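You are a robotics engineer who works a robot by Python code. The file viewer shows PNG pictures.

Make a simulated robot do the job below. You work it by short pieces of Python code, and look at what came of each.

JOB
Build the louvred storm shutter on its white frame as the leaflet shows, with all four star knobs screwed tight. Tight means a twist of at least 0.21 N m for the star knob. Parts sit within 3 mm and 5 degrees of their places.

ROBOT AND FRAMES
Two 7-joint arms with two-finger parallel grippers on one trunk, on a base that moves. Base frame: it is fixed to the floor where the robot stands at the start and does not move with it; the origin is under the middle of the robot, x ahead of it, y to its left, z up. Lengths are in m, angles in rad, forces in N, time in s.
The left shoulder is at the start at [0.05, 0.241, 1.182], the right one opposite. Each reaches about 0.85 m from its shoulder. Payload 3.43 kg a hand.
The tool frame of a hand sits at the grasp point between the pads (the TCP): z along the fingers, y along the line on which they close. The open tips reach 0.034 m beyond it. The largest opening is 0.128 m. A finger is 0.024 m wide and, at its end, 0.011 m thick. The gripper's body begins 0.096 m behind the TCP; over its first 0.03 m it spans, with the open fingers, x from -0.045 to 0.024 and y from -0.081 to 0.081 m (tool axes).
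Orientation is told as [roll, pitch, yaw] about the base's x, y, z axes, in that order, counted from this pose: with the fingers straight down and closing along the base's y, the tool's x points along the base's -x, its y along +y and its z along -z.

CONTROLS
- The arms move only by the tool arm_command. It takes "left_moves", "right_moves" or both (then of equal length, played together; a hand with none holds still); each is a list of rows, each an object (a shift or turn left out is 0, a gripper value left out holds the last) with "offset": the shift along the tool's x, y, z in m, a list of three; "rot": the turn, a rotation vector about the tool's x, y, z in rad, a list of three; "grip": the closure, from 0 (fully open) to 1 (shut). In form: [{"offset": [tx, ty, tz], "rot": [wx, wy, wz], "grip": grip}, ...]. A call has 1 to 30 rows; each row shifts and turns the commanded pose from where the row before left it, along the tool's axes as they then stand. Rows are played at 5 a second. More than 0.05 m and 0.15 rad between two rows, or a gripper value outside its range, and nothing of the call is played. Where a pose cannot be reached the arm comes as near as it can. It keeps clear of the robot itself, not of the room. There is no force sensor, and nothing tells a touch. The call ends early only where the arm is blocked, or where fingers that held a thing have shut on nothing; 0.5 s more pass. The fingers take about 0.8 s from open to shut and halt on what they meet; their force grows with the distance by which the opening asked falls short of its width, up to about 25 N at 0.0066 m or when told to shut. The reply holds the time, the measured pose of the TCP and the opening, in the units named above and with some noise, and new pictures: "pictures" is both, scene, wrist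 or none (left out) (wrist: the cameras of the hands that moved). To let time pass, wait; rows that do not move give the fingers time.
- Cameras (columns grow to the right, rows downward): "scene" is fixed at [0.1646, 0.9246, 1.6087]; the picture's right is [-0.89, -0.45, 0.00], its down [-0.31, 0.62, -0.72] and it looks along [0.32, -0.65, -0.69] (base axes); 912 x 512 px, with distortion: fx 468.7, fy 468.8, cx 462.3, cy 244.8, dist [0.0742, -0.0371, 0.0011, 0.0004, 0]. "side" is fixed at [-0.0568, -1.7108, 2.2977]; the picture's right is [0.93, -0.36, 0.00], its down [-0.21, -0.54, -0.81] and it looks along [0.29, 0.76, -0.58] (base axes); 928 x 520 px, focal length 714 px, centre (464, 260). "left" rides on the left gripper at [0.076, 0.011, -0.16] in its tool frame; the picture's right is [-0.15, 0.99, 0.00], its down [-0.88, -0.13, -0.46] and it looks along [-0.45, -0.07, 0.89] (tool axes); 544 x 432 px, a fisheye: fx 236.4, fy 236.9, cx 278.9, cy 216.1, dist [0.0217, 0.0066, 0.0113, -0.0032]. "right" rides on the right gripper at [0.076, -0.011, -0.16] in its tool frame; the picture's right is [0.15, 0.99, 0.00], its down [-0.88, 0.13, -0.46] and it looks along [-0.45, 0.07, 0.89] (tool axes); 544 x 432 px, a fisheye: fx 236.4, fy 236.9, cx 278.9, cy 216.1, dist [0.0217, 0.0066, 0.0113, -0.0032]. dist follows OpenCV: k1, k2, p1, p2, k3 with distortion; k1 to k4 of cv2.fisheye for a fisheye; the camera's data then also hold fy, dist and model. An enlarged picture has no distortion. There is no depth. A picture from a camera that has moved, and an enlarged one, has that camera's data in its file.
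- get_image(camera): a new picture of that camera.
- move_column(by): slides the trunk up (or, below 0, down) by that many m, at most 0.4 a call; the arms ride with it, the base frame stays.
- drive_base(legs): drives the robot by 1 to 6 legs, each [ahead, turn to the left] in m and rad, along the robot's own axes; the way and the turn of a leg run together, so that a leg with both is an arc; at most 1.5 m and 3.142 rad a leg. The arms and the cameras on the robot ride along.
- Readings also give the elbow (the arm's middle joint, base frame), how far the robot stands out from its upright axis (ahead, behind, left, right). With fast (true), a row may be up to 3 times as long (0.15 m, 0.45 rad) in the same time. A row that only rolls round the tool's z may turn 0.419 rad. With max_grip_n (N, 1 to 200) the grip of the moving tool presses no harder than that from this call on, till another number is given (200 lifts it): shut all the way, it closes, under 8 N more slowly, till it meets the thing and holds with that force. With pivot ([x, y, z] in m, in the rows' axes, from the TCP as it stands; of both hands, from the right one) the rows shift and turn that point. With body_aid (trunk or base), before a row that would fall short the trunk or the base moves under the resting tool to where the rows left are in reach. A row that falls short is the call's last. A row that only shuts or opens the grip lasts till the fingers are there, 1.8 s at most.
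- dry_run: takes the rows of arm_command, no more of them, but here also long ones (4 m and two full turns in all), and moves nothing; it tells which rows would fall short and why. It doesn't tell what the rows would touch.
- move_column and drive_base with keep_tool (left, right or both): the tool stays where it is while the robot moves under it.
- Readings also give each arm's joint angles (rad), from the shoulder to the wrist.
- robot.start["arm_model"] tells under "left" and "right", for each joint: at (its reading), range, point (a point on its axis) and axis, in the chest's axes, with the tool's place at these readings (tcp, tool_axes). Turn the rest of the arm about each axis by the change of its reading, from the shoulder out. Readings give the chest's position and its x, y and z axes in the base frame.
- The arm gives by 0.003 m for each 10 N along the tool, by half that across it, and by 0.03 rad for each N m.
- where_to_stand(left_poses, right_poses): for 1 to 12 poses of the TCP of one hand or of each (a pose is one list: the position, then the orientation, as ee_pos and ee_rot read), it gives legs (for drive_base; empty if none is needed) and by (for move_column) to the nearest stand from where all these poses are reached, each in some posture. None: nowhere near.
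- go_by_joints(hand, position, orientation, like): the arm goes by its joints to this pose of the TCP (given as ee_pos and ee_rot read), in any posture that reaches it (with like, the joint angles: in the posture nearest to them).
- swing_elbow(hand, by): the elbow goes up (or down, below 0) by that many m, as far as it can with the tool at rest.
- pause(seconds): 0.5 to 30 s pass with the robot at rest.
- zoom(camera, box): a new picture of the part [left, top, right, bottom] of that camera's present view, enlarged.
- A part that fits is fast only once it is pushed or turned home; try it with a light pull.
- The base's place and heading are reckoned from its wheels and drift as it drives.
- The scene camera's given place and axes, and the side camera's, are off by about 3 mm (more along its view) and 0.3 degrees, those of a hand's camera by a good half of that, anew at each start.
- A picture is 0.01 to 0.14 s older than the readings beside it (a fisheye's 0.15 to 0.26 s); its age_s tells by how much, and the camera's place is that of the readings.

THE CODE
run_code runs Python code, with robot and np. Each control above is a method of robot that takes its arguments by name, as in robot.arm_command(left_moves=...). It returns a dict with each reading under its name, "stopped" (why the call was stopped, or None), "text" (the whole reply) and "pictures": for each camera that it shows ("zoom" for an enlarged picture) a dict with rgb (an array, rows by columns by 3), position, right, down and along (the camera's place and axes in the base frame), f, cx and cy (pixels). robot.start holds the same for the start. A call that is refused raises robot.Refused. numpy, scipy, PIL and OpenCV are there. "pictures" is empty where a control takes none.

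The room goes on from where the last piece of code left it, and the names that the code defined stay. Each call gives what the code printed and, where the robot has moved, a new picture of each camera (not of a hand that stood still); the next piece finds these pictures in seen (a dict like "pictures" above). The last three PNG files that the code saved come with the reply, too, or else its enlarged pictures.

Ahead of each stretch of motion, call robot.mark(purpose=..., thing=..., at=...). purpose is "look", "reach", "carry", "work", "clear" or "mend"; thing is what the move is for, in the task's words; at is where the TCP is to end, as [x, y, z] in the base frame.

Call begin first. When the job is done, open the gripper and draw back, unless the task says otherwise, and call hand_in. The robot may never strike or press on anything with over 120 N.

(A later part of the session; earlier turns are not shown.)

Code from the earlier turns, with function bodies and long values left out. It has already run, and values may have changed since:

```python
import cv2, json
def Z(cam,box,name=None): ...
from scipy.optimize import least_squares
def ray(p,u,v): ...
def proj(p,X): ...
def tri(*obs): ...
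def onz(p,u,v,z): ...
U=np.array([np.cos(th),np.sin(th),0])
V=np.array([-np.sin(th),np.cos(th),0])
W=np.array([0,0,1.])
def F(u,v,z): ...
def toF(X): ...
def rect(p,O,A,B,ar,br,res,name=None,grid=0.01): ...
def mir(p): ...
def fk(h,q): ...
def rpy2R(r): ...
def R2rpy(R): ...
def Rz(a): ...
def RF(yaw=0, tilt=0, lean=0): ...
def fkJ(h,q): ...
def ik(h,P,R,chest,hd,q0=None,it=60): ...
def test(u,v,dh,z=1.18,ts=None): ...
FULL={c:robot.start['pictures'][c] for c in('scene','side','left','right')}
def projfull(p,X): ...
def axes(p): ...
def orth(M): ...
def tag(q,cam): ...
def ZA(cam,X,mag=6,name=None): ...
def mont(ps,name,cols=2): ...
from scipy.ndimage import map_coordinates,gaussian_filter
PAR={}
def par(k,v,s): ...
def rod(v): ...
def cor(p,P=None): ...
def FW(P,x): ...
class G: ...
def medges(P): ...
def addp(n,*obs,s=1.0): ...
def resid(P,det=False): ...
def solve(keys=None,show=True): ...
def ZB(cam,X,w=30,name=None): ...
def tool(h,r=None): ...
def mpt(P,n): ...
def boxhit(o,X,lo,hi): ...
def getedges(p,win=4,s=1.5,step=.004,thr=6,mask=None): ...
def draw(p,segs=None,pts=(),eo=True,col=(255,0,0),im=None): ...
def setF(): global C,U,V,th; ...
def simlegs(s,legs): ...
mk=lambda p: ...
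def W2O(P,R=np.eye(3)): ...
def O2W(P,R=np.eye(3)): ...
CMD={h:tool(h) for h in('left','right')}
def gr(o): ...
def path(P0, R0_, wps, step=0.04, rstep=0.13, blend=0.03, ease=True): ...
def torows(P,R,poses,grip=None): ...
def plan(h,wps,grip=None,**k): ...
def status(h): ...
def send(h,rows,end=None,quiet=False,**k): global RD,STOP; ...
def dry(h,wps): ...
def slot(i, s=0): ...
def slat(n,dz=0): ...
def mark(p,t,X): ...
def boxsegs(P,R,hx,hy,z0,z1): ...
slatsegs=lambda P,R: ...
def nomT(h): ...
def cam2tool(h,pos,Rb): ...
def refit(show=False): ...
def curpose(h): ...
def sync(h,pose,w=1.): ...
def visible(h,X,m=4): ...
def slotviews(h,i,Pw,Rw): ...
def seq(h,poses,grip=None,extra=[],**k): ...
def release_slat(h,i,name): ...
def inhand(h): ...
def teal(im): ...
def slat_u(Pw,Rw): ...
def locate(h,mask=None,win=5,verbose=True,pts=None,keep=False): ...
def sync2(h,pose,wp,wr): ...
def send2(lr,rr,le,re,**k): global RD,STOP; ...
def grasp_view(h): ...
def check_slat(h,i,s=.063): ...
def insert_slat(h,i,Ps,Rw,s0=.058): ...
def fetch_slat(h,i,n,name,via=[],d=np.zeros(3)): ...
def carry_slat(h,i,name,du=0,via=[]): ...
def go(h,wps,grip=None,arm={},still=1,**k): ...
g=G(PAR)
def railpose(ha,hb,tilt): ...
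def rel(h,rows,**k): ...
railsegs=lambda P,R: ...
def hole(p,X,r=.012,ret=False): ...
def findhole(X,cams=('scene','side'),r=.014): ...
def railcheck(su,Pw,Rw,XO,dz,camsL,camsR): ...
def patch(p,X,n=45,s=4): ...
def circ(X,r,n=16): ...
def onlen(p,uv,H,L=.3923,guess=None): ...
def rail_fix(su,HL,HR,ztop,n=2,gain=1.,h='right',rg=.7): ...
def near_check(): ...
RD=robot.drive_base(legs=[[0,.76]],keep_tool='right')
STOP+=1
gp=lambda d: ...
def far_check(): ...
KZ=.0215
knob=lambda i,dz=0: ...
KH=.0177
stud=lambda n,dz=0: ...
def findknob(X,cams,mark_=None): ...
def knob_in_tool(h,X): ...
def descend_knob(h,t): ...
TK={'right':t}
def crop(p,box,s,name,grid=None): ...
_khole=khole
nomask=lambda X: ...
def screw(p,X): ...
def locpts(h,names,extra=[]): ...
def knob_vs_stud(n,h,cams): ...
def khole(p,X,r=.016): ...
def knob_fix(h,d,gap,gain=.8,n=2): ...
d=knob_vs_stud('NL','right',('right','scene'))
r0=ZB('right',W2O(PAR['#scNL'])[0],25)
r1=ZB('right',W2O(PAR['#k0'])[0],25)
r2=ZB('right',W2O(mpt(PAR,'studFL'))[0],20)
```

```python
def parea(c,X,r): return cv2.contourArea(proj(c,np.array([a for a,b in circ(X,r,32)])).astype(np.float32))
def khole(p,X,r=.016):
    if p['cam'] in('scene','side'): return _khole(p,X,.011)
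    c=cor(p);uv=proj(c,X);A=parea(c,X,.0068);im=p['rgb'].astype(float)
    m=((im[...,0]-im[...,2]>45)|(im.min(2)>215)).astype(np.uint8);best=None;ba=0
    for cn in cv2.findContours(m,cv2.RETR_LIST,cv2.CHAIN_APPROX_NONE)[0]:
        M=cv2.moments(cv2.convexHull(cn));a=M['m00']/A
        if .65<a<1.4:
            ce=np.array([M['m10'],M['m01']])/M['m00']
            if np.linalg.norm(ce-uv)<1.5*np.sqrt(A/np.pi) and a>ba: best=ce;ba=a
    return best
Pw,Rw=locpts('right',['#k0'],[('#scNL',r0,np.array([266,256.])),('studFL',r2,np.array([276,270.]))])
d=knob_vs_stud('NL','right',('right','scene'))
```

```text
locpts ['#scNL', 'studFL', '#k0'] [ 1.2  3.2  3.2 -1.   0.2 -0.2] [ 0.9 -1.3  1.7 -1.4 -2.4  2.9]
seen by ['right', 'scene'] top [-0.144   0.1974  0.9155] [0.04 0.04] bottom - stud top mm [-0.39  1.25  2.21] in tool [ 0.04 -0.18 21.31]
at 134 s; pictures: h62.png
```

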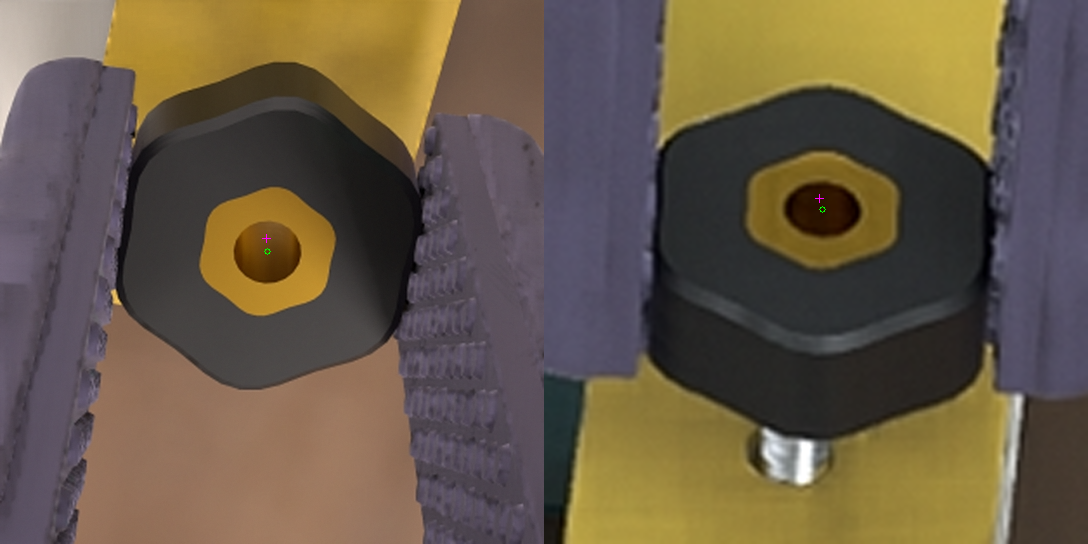

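```python
TK['right']=np.array([.0001,-.0001,.0212])
def knobNL(names=('#k0',)):
    h='right';inhand(h);k=(h,STOP);Rb=orth(axes(FULL[h]));PAR[k]=np.r_[Rb.T@E0,0,0,0];Pw,Rw=curpose(h);X=Pw+Rw@TK[h]
    o=findknob(X,('right','scene'),stud('NL')*[1,1,0]+W*X[2]);p=ZB(h,W2O(PAR['#k0'])[0],25);uv=khole(p,PAR['#k0'])
    def f(e):
        PAR[k]=e;Pw,Rw=curpose(h)
        return np.r_[(proj(cor(p),PAR['#k0'])-uv-[-2.4,2.9])/2,(proj(o['scene'][0],Pw+Rw@TK[h])-o['scene'][1:])/.5,(e-np.r_[Rb.T@E0,0,0,0])/[.0015,.0015,.0015,.0015,.0015,.002]]
    s=least_squares(f,PAR[k],x_scale=.001);PAR[k]=s.x;print((s.x*1000).round(1),s.fun.round(1))
    return knob_vs_stud('NL','right',('right','scene'))
E0=orth(axes(FULL['right']))@PAR[('right',STOP)][:3]
knob_fix('right',d,.0007,.9,2)
d=knobNL()
```

```text
right t 134.7 F [-0.1453  0.1924  0.9365] rpy [ 0.11 -0.06 95.1 ] err mm [-1.3  0.   1.2] mrad [0.8 2.1 1.7] open 0.029 q [1.47, 0.154, -1.475, 1.546, -1.672, 1.648, -2.683] stopped None
[ 1.9  3.5  3.5 -0.1  0.4 -0.2] [ 0.2  0.1  0.   0.   0.4  0.2  0.2 -0.1  0.2 -0.1]
seen by ['right', 'scene'] top [-0.1443  0.1949  0.9137] [0.1 0.1] bottom - stud top mm [-0.73 -1.25  0.49] in tool [ 0.15 -0.17 21.23]
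at 135 s; pictures: scene, side, h63.png
```

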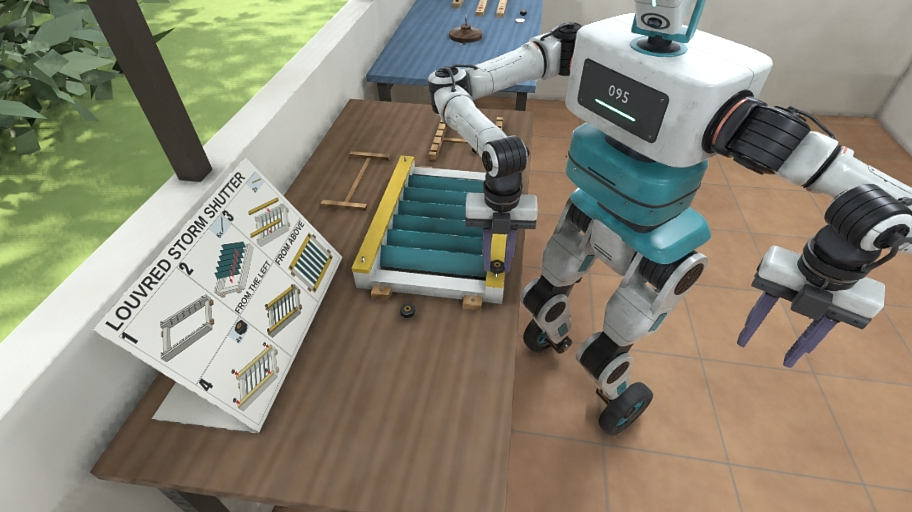

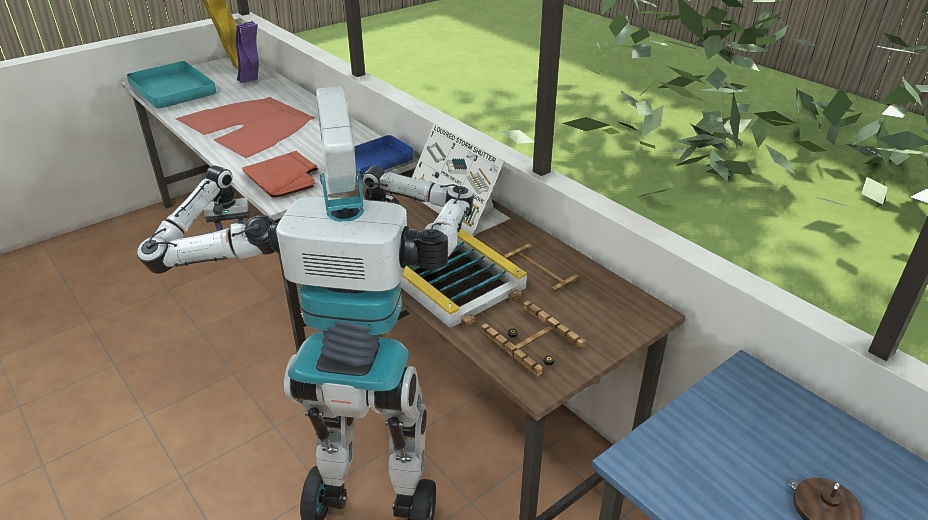

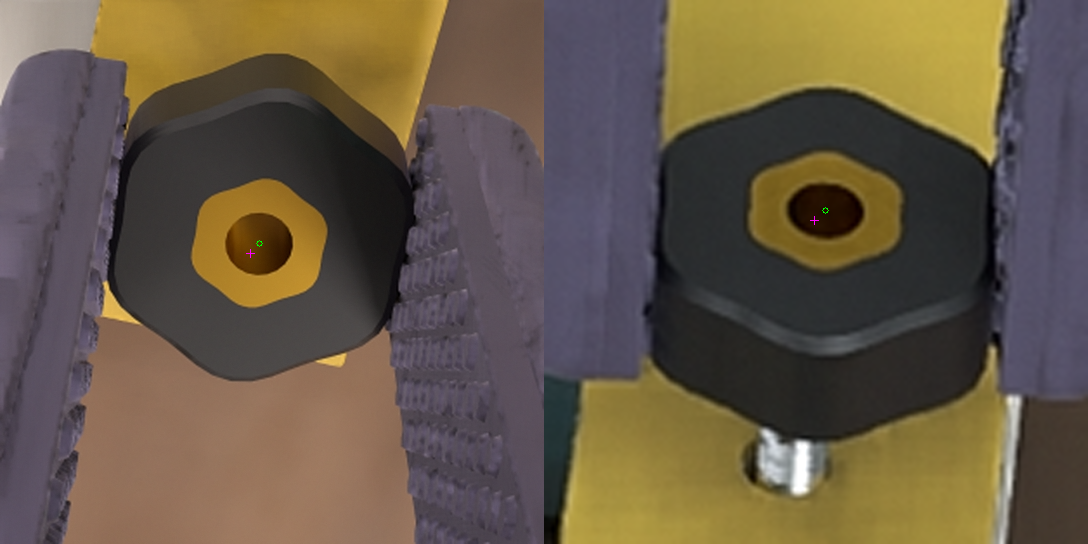

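```python
knob_fix('right',d,.0002,.7,1)
d=knobNL()
```

```text
right t 135.4 F [-0.1423  0.1932  0.9349] rpy [ 0.    0.06 94.98] err mm [ 1.2 -0.  -0.1] mrad [-1.  -0.1 -0.3] open 0.029 q [1.466, 0.154, -1.478, 1.545, -1.674, 1.646, -2.684] stopped None
[ 0.2  4.2  2.8 -0.3 -0.1 -0.5] [ 0.1  0.2  0.1  0.1 -0.7  0.7 -0.3 -0.2 -0.  -0.3]
seen by ['right', 'scene'] top [-0.143   0.1958  0.9121] [0.08 0.08] bottom - stud top mm [ 0.62 -0.38 -1.11] in tool [ 0.2  -0.2  21.29]
at 135 s; pictures: scene, side, h64.png
```

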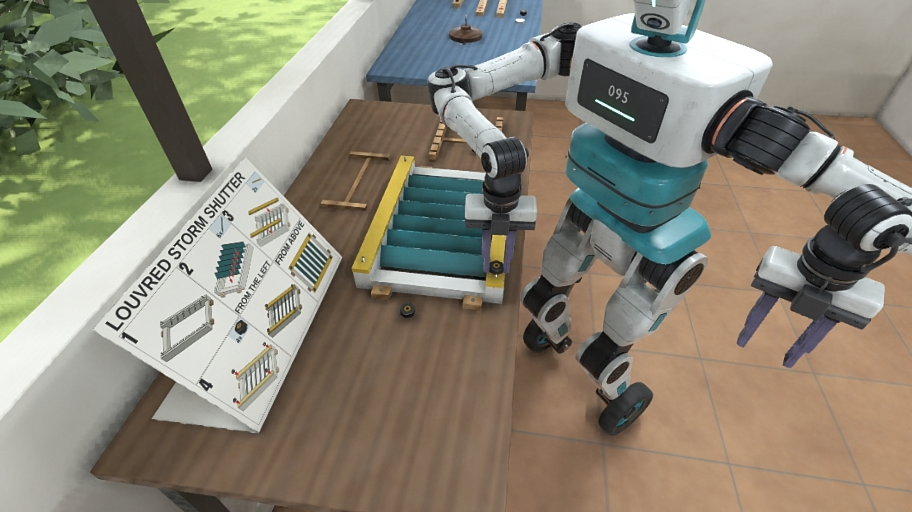

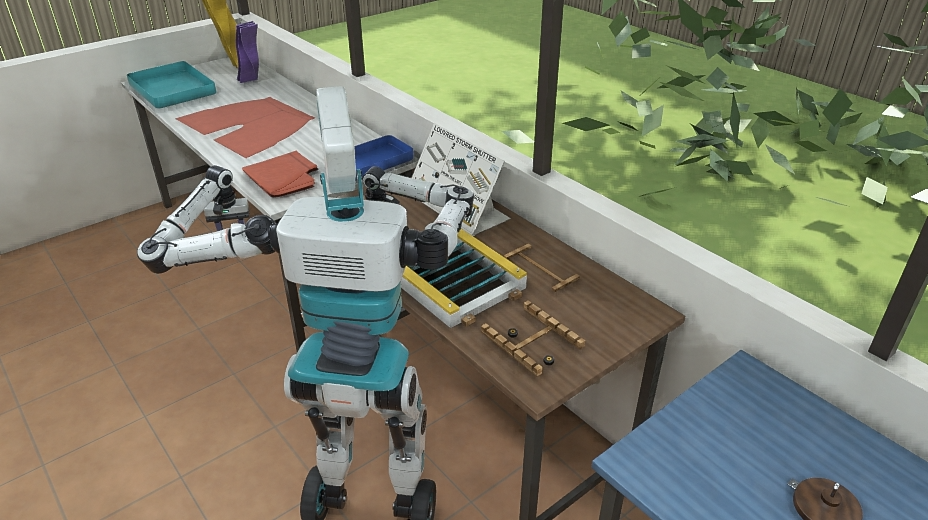

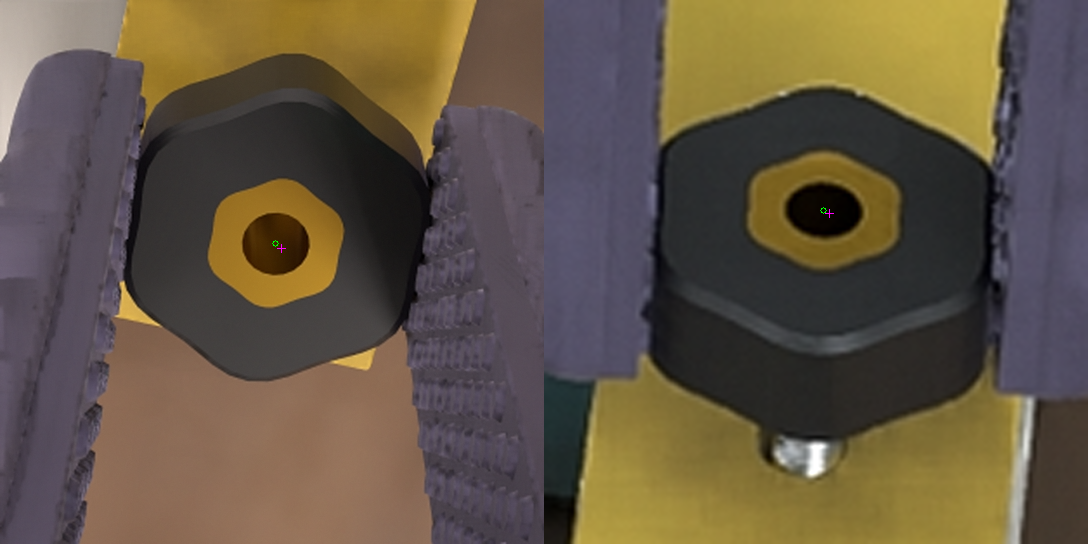

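```python
knob_fix('right',d,-.0031,.4,2)
d=knobNL()
```

```text
right t 136.0 F [-0.1436  0.1914  0.9329] rpy [-0.06  0.06 94.98] err mm [ 0.2 -2.  -0.1] mrad [-0.9 -1.1 -0.3] open 0.029 q [1.466, 0.152, -1.48, 1.545, -1.677, 1.646, -2.683] stopped None
[ 0.7  3.2  2.4 -0.1  0.2 -0.3] [ 0.2  0.1  0.1  0.1 -0.4  0.  -0.5 -0.   0.1 -0.2]
seen by ['right', 'scene'] top [-0.1435  0.1955  0.9107] [0.11 0.11] bottom - stud top mm [ 0.11 -0.7  -2.52] in tool [ 0.19 -0.22 21.24]
at 136 s; pictures: scene, side, h65.png
```

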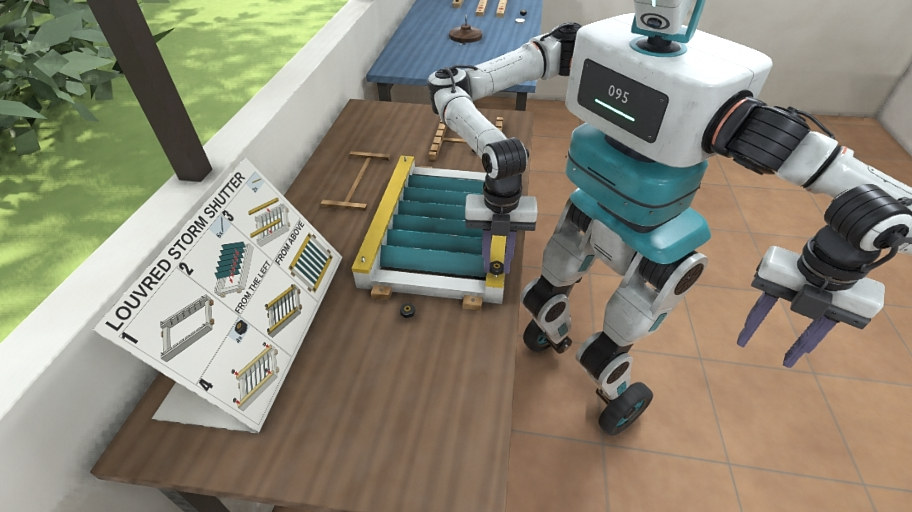

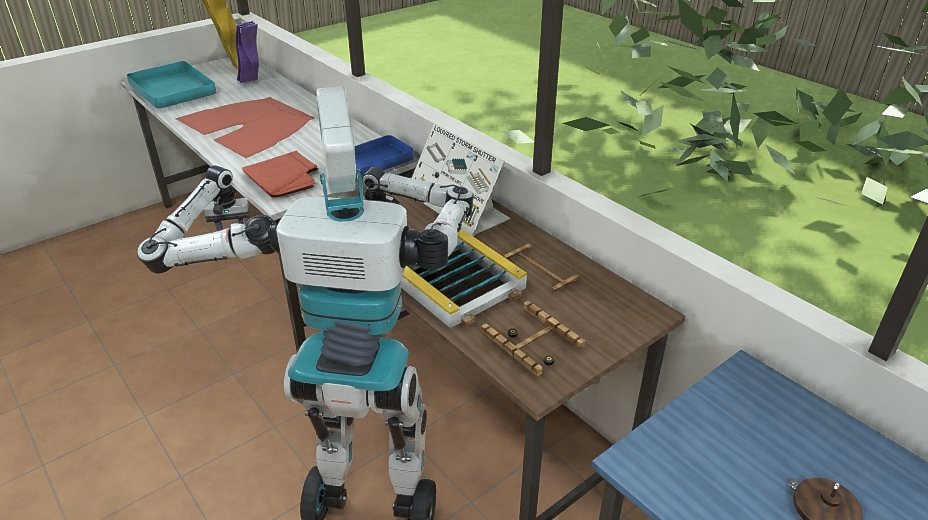

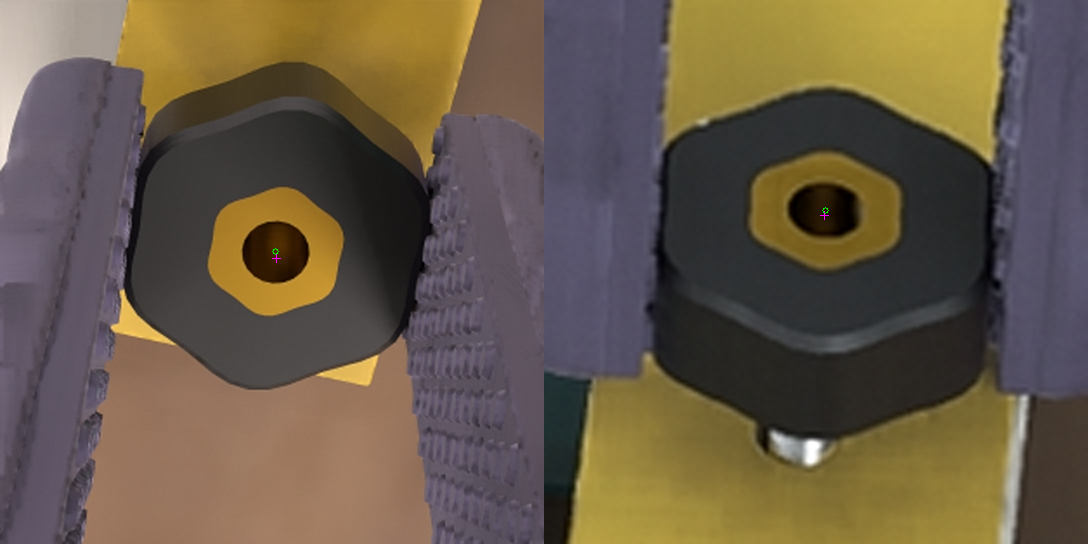

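```python
knob_fix('right',d,d[2]-.0015,.3,2)
d=knobNL()
```

```text
right t 136.7 F [-0.143   0.1925  0.9317] rpy [ 0.    0.17 94.98] err mm [ 0.8 -1.1  0.2] mrad [-3.  -0.3 -0.3] open 0.029 q [1.463, 0.152, -1.482, 1.541, -1.679, 1.642, -2.684] stopped None
[-0.1  3.8  3.3 -0.2 -0.2 -0.3] [ 0.   0.1  0.1  0.  -0.9  0.4  0.1 -0.1 -0.1 -0.2]
seen by ['right', 'scene'] top [-0.1435  0.1953  0.9088] [0.1 0.1] bottom - stud top mm [ 0.12 -0.87 -4.43] in tool [ 0.24 -0.27 21.36]
at 137 s; pictures: scene, side, h66.png
```

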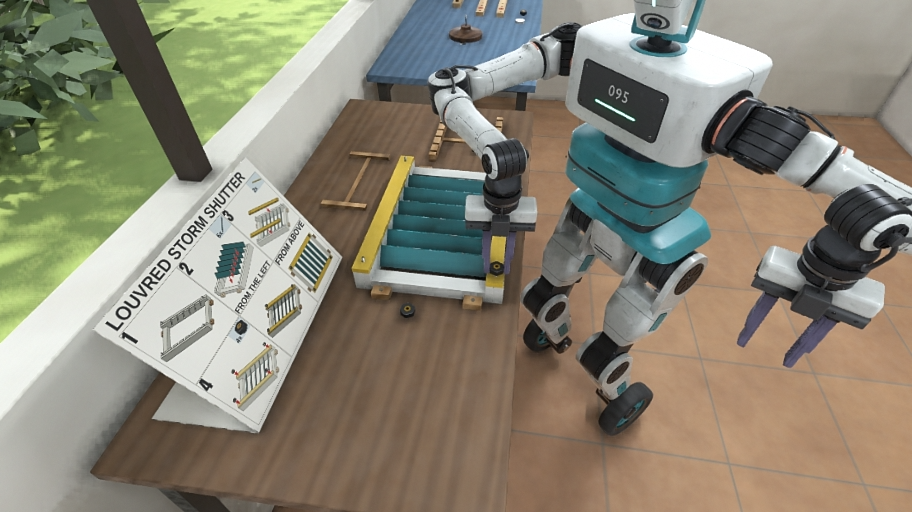

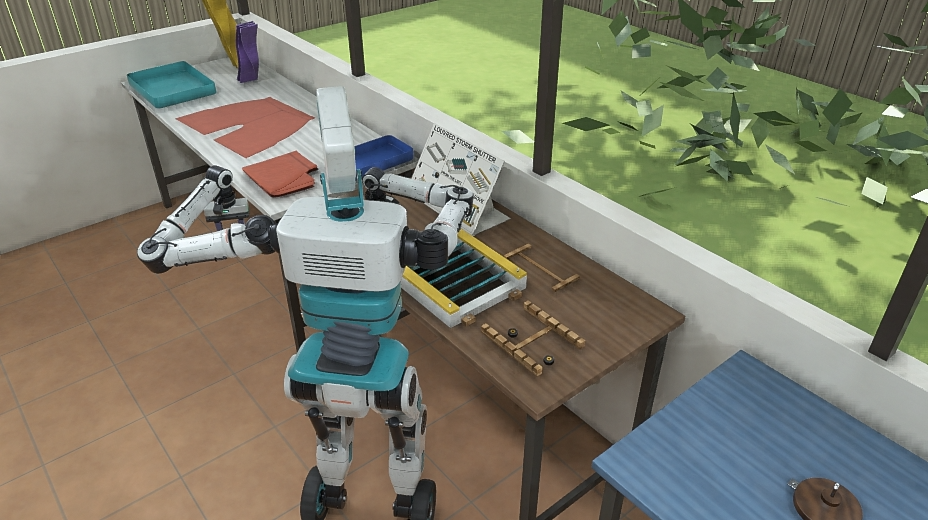

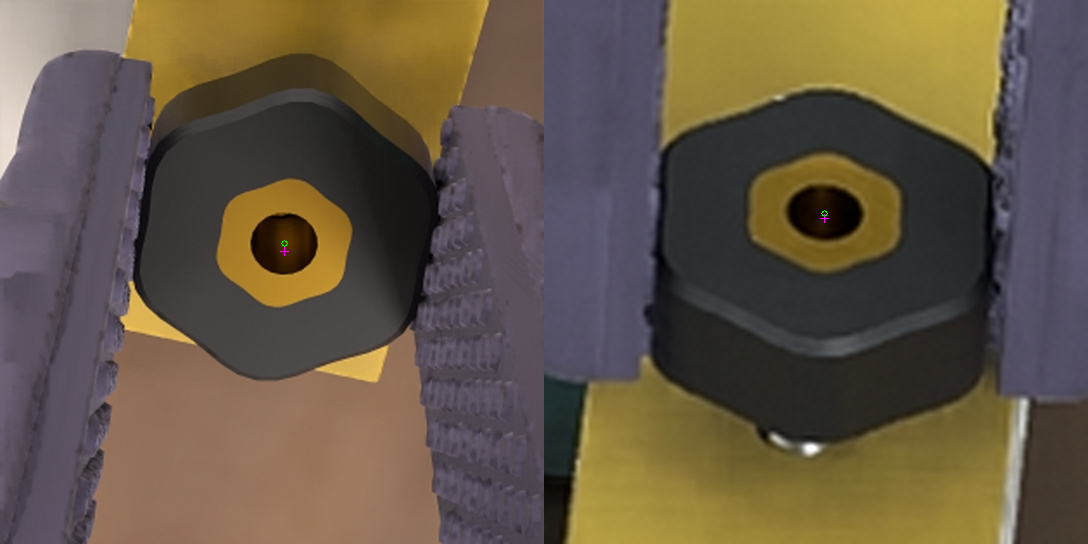

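```python
for it in range(4):
    z=d[2];knob_fix('right',d*[0,0,1],z-.002,0,2);d=knobNL()
    if z-d[2]<.0011 or d[2]<-.0105: break
```

```text
right t 137.4 F [-0.1433  0.1931  0.9291] rpy [-0.06  0.06 94.98] err mm [ 0.5 -0.5 -0.4] mrad [-0.9 -1.1 -0.3] open 0.029 q [1.461, 0.152, -1.485, 1.543, -1.684, 1.639, -2.681] stopped None
[ 0.9  5.   3.4 -0.4 -0.5 -0.3] [-0.3  0.1 -0.1 -0.1 -0.2  1.2  0.2 -0.3 -0.3 -0.2]
seen by ['right', 'scene'] top [-0.1434  0.1961  0.9073] [0.14 0.14] bottom - stud top mm [ 0.22 -0.03 -5.9 ] in tool [ 0.26 -0.22 21.41]
right t 138.1 F [-0.1426  0.1924  0.928 ] rpy [-0.06  0.17 94.98] err mm [ 1.2 -1.1  0.5] mrad [-2.9 -1.3 -0.3] open 0.029 q [1.459, 0.15, -1.487, 1.539, -1.684, 1.637, -2.686] stopped None
[-0.2  3.5  3.5 -0.1 -0.  -0.4] [ 0.2  0.1  0.2  0.  -1.   0.2  0.2 -0.1 -0.  -0.2]
seen by ['right', 'scene'] top [-0.143   0.1959  0.9057] [0.15 0.15] bottom - stud top mm [ 0.62 -0.28 -7.54] in tool [ 0.32 -0.28 21.44]
right t 138.8 F [-0.1425  0.1923  0.928 ] rpy [-0.06 -0.06 94.98] err mm [ 1.3 -1.3  2.5] mrad [ 1.1 -0.9 -0.3] open 0.029 q [1.457, 0.154, -1.485, 1.541, -1.684, 1.635, -2.686] stopped None
[ 0.1  2.5  3.2  0.1  0.6 -0.4] [ 0.5  0.1  0.4  0.2 -0.8 -0.4 -0.   0.   0.4 -0.2]
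seen by ['right', 'scene'] top [-0.143   0.1959  0.9058] [0.14 0.14] bottom - stud top mm [ 0.57 -0.19 -7.46] in tool [ 0.22 -0.25 21.48]
at 139 s; pictures: scene, right, side, h67.png, h68.png, h69.png
```

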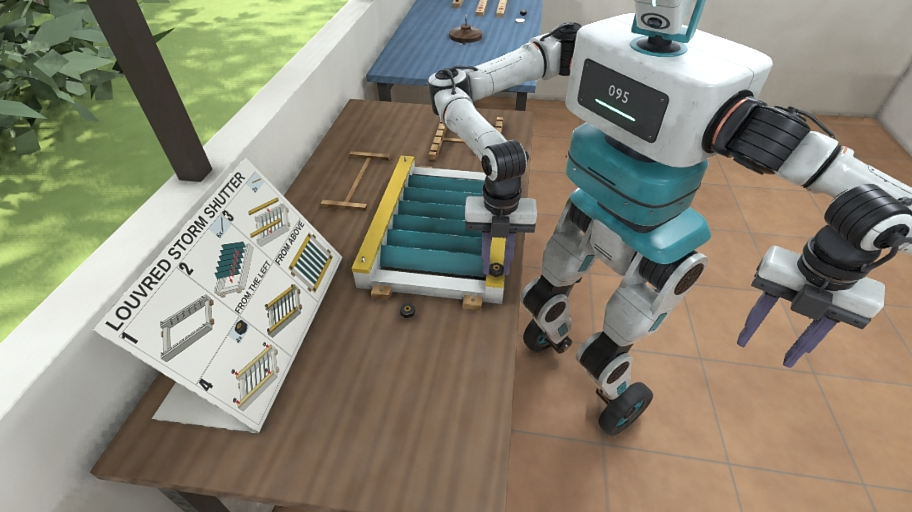

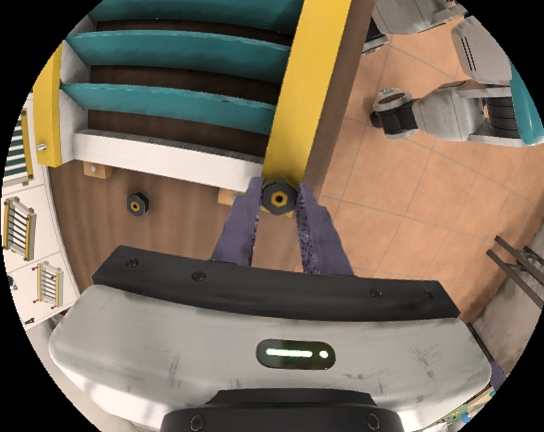

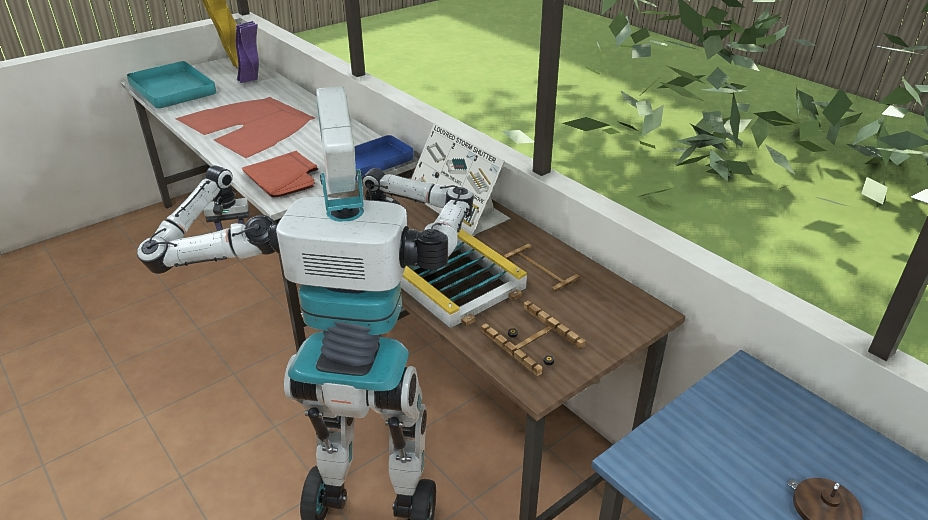

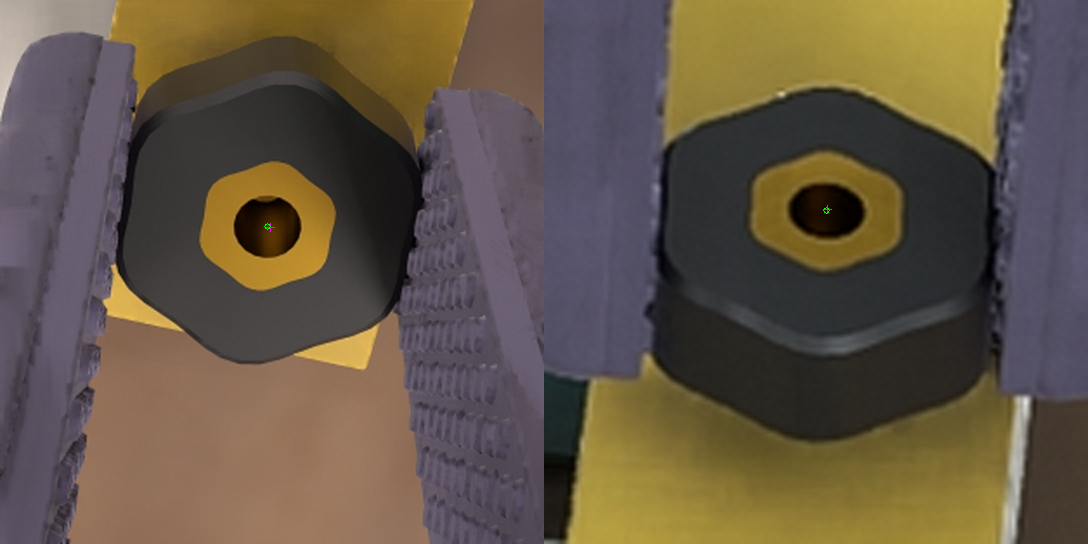

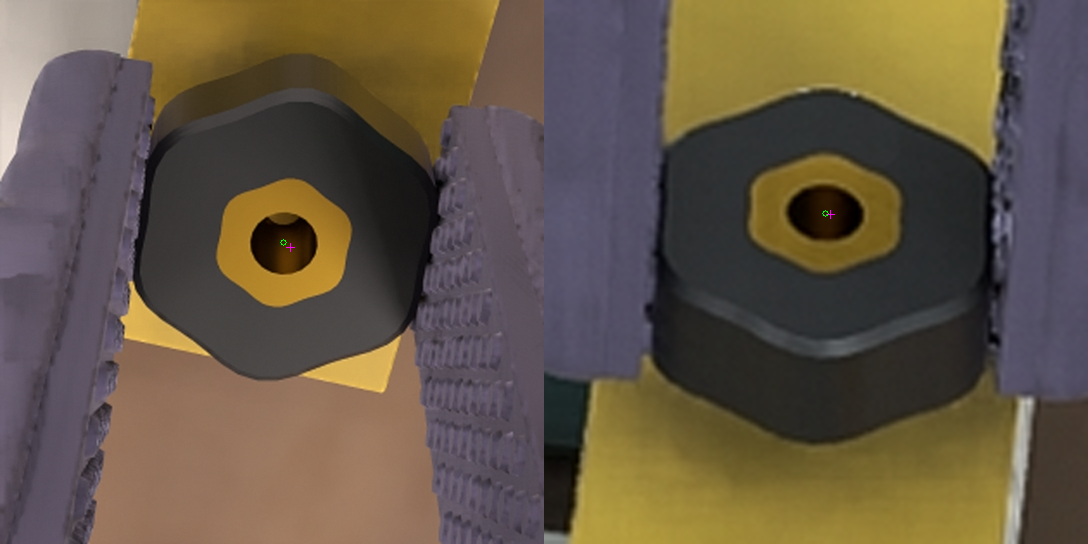

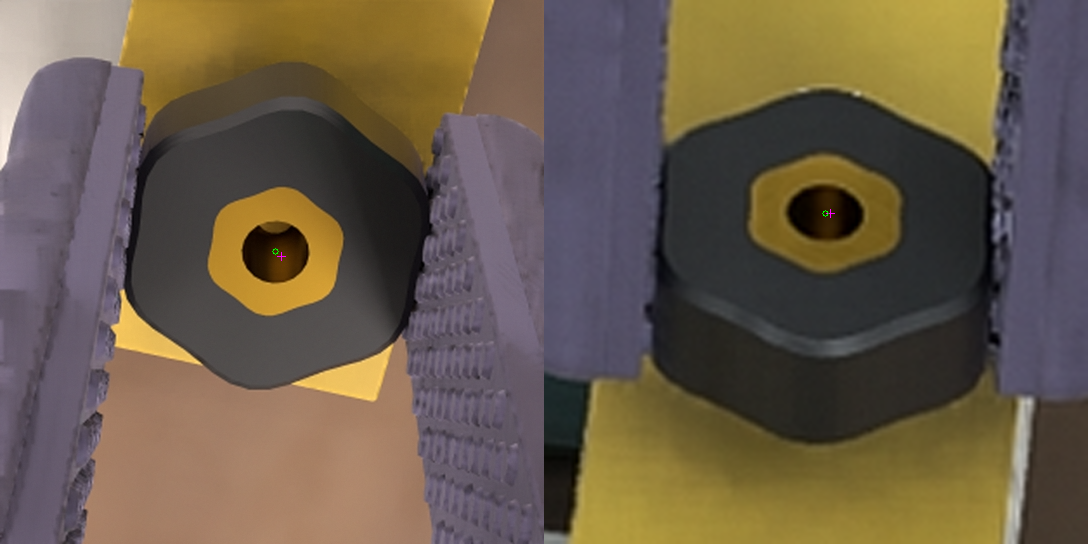

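```python
def roll(a,step=.41):
    n=int(np.ceil(abs(a)/step+.8));w=np.ones(n)
    if n>3: w[0]=.6;w[-1]=.6
    return [dict(rot=[0,0,float(a*x/w.sum())]) for x in w]
def knob_height(n,cams=('scene','side'),guess=-.009):
    S=stud(n,-KH-KZ);o=findknob(S+W*(KH+guess),cams);out={}
    for c in o:
        if c in('scene','side'):
            p,dv=ray(*o[c]);tt=((S-p)[:2]@dv[:2])/(dv[:2]@dv[:2]);out[c]=round(((p+dv*tt)[2]-KH-(g.zt+.012))*1000,2)
    print('gap to rail mm',out);return out
def knob_angle(h):
    Pw,Rw=inhand(h);X=Pw+Rw@[0,0,KZ];p=ZB(h,W2O(X)[0],32);uv=khole(p,X)
    if uv is None: print('insert not seen');return None,None
    o,dv=ray(cor(p),*uv);K=o+dv*((X-o)@Rw[:,2])/(dv@Rw[:,2])
    a=np.radians(np.r_[np.arange(120,241,2.)]);r=np.arange(.0125,.019,.00005)
    P=K+Rw[:,2]*.001+r[None,:,None]*(np.cos(a)[:,None,None]*Rw[:,0]+np.sin(a)[:,None,None]*Rw[:,1]);q=proj(cor(p),P).astype(np.float32)
    im=cv2.remap(p['rgb'],q[...,0],q[...,1],cv2.INTER_LINEAR).astype(float);e=r[((im[...,0]-im[...,2])>22).argmax(1)];ok=e>.013
    A=np.c_[np.ones(len(a)),np.cos(6*a),np.sin(6*a),np.sin(a)];c=np.linalg.lstsq(A[ok],e[ok],rcond=None)[0]
    ang=np.degrees(np.arctan2(c[2],c[1])/6);t=Rw.T@(K-Pw);print('knob angle in fingers %.1f deg'%ang,'r %.2f amp %.2f'%(c[0]*1e3,np.hypot(c[1],c[2])*1e3),'centre',(t*1000).round(2));return ang,t
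knob_height('NL',('scene',));knob_angle('right')
mark('work','first star knob',stud('NL',-.0114))
rel('right',roll(np.radians(300),.36),max_grip_n=15)
knob_angle('right');knob_height('NL',('right','scene'))
print(RD['text'].split('right_elbow')[1])
```

```text
gap to rail mm {'scene': np.float64(4.15)}
knob angle in fingers 1.7 deg r 15.17 amp 0.74 centre [ 0.22 -0.39 21.5 ]
right t 142.4 F [-0.1436  0.1942  0.9275] rpy [ -0.34   0.06 154.86] err mm [0.2 0.7 2. ] mrad [ 5.  -3.4 -2.5] open 0.0283 q [1.325, 0.131, -1.333, 1.541, -1.829, 1.759, 2.527] stopped None
knob angle in fingers -6.4 deg r 15.21 amp 0.69 centre [ 1.13 -0.49 21.5 ]
gap to rail mm {}
: [0.6046, 0.0783, 1.1118]
right joints allow a turn about the tool's z of: [0.524, -5.411]
trunk travel left (down, up): [-0.352, 0.049]
robot x, y, heading: [0.2056, -0.0924, 1.056]
stands out: [0.503, 0.28, 0.599, 0.322]
chest position: [0.2045, -0.0976, 1.1814]
chest axes: [[0.4932, 0.8699, 0.0001], [-0.8699, 0.4932, 0.0], [0.0, -0.0001, 1.0]]
at 142 s; pictures: scene, right, side, h69.png, h70.png
```

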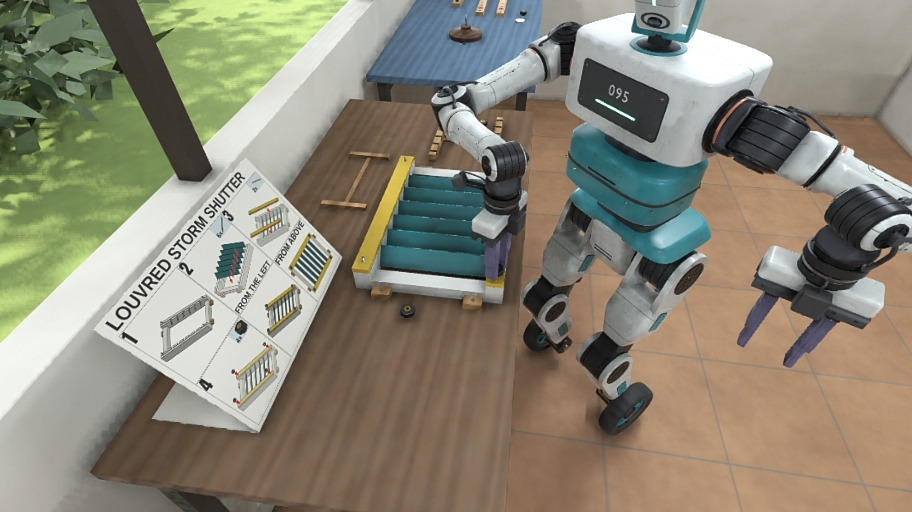

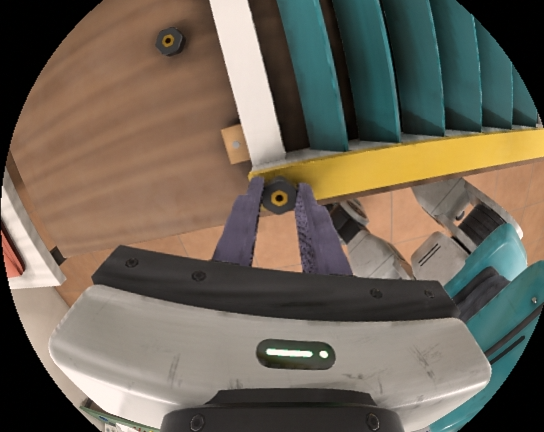

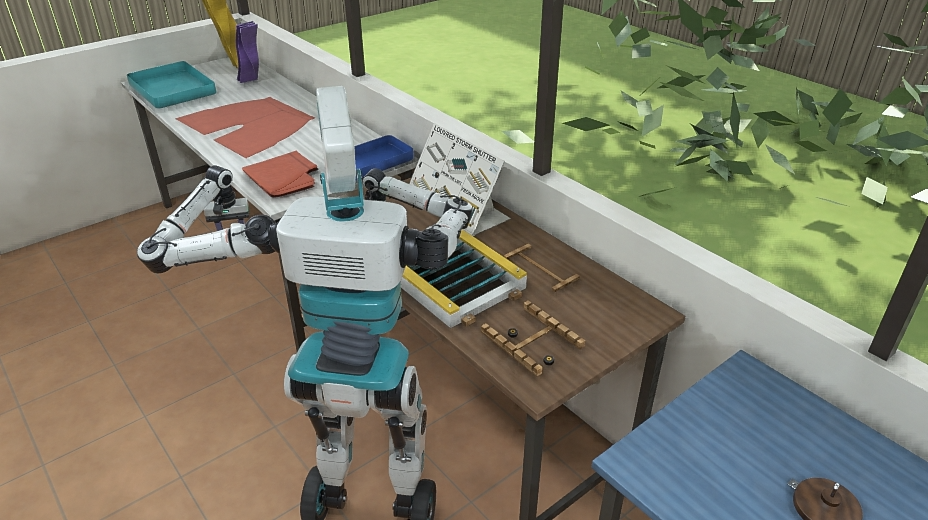

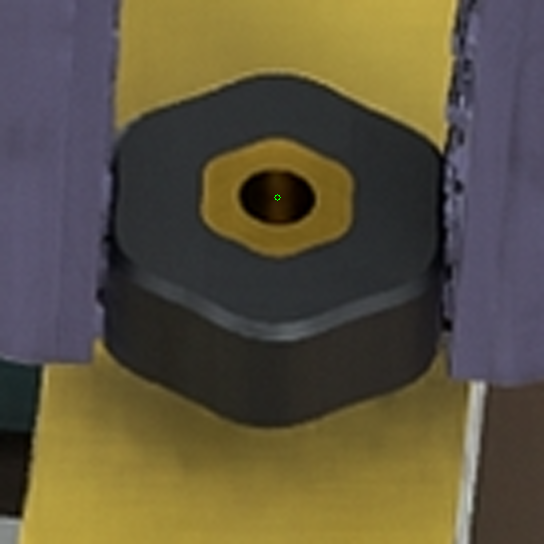

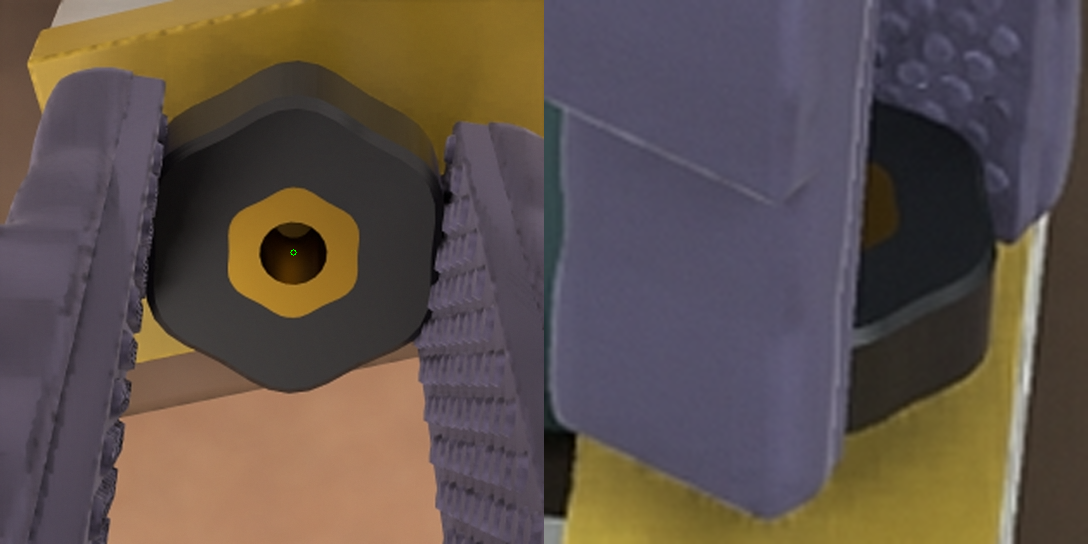

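```python
rel('right',[dict(grip=gr(.042))]+roll(-np.radians(307)))
knob_angle('right');knob_height('NL',('right','scene'))
```

```text
right t 146.0 F [-0.1433  0.1926  0.9252] rpy [  0.23   0.   102.09] err mm [ 0.5 -1.  -0.3] mrad [-0.9  3.9  1.6] open 0.042 q [1.506, 0.157, -1.557, 1.539, -1.632, 1.573, -2.808] stopped None
knob angle in fingers -3.4 deg r 15.33 amp 0.72 centre [-0.64 -0.43 21.5 ]
gap to rail mm {'scene': np.float64(3.34)}
at 146 s; pictures: scene, right, side, h71.png
```

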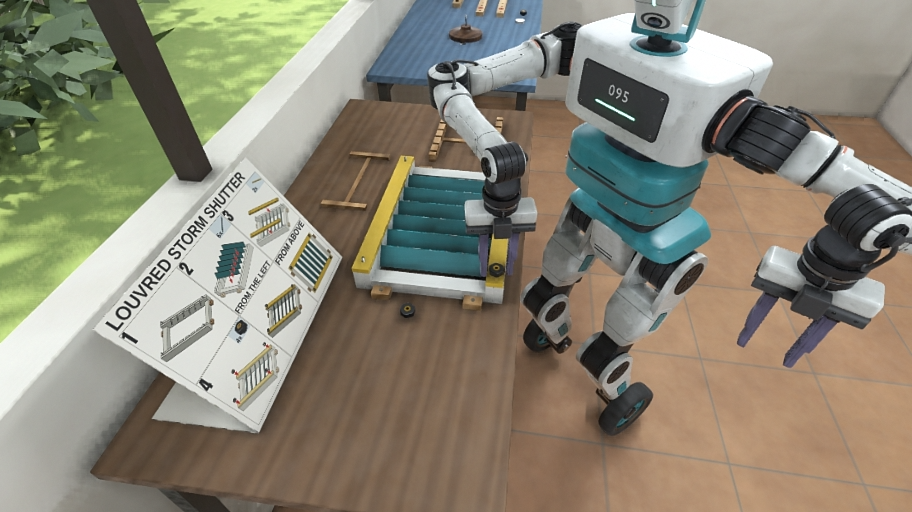

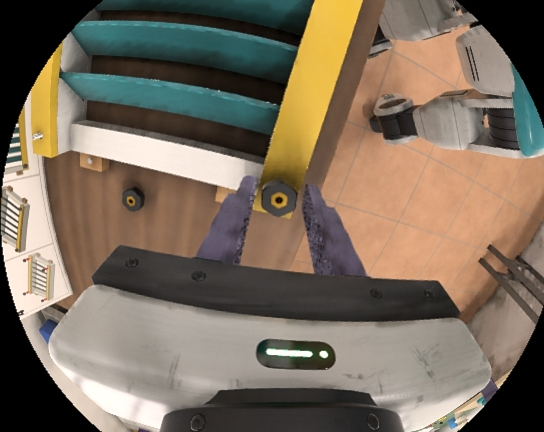

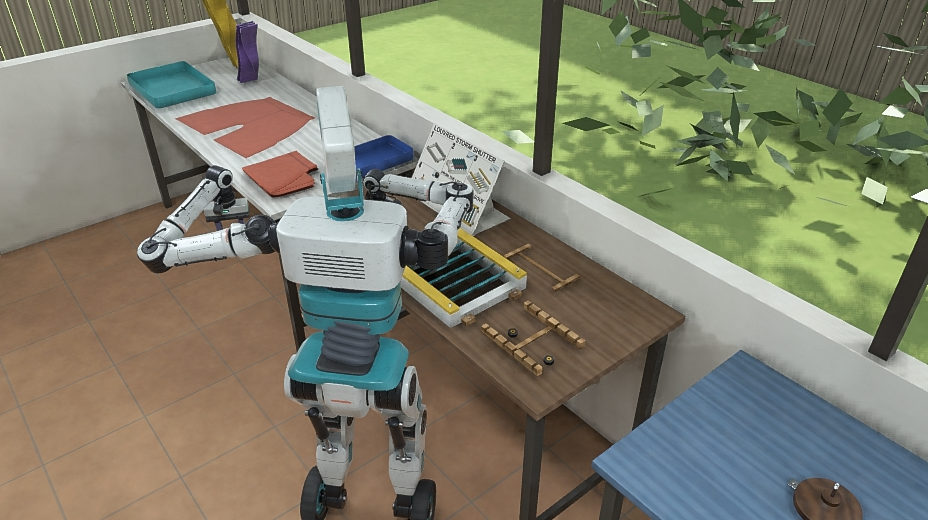

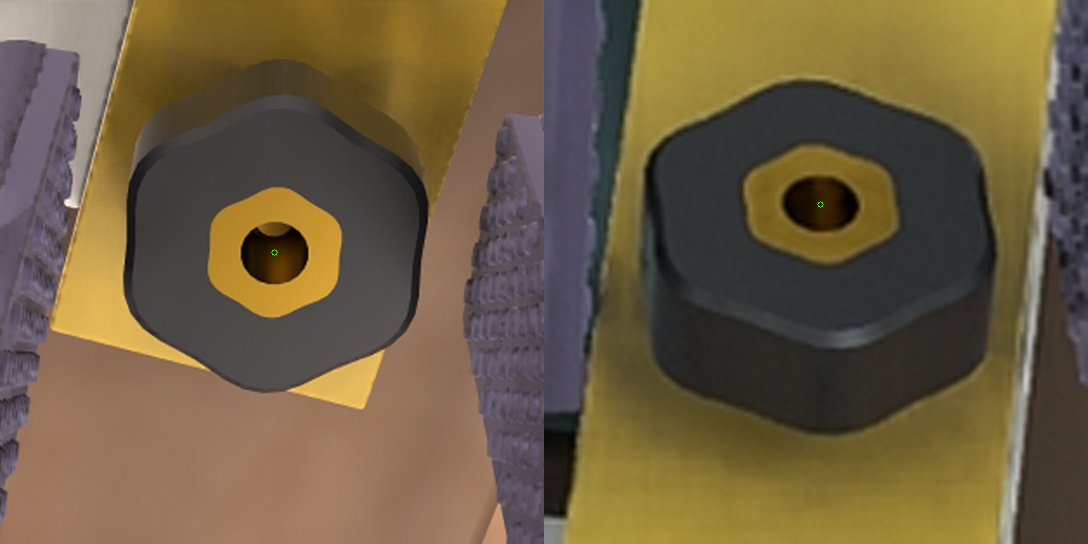

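```python
def stroke(h,deg,dz=0.,force=15):
    rel(h,[dict(offset=[0,0,dz],grip=1.)] + ([dict(),dict()] if dz else []) +roll(np.radians(deg),.38),max_grip_n=force) if dz else rel(h,[dict(grip=1.)]+roll(np.radians(deg),.38),max_grip_n=force)
    return knob_angle(h)
def rewind(h,deg,n,cams):
    rel(h,[dict(grip=gr(.042))]+roll(-np.radians(deg)))
    return knob_height(n,cams,-.0095)
for it in range(2):
    ang,t=stroke('right',305);gap=rewind('right',300-ang,'NL',('right','scene'))
```

```text
right t 150.2 F [-0.1419  0.1939  0.924 ] rpy [ -0.46   0.11 156.58] err mm [ 1.9  0.3 -1.5] mrad [ 6.6 -5.  -7.4] open 0.0289 q [1.344, 0.141, -1.361, 1.546, -1.81, 1.733, 2.503] stopped None
knob angle in fingers 1.3 deg r 15.37 amp 0.71 centre [-1.23 -0.4  21.5 ]
right t 153.9 F [-0.1443  0.1921  0.9248] rpy [ 0.17 -0.11 95.96] err mm [-0.5 -1.4 -0.7] mrad [1.7 3.2 5. ] open 0.0419 q [1.503, 0.161, -1.555, 1.548, -1.637, 1.571, -2.695] stopped None
gap to rail mm {'scene': np.float64(2.55)}
right t 158.6 F [-0.1418  0.1944  0.9239] rpy [ -0.29   0.11 150.39] err mm [ 1.9  0.8 -1.6] mrad [ 3.4 -4.2 -4.9] open 0.0301 q [1.332, 0.14, -1.353, 1.545, -1.822, 1.744, 2.608] stopped None
knob angle in fingers -0.3 deg r 15.35 amp 0.70 centre [-1.31 -0.35 21.5 ]
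right t 162.5 F [-0.1434  0.1938  0.9249] rpy [ 0.17  0.17 91.26] err mm [ 0.4  0.3 -0.6] mrad [-3.1  2.9  4.7] open 0.0421 q [1.504, 0.152, -1.56, 1.534, -1.634, 1.571, -2.62] stopped None
gap to rail mm {'scene': np.float64(1.69)}
at 162 s; pictures: scene, right, side, h73.png, h75.png
```

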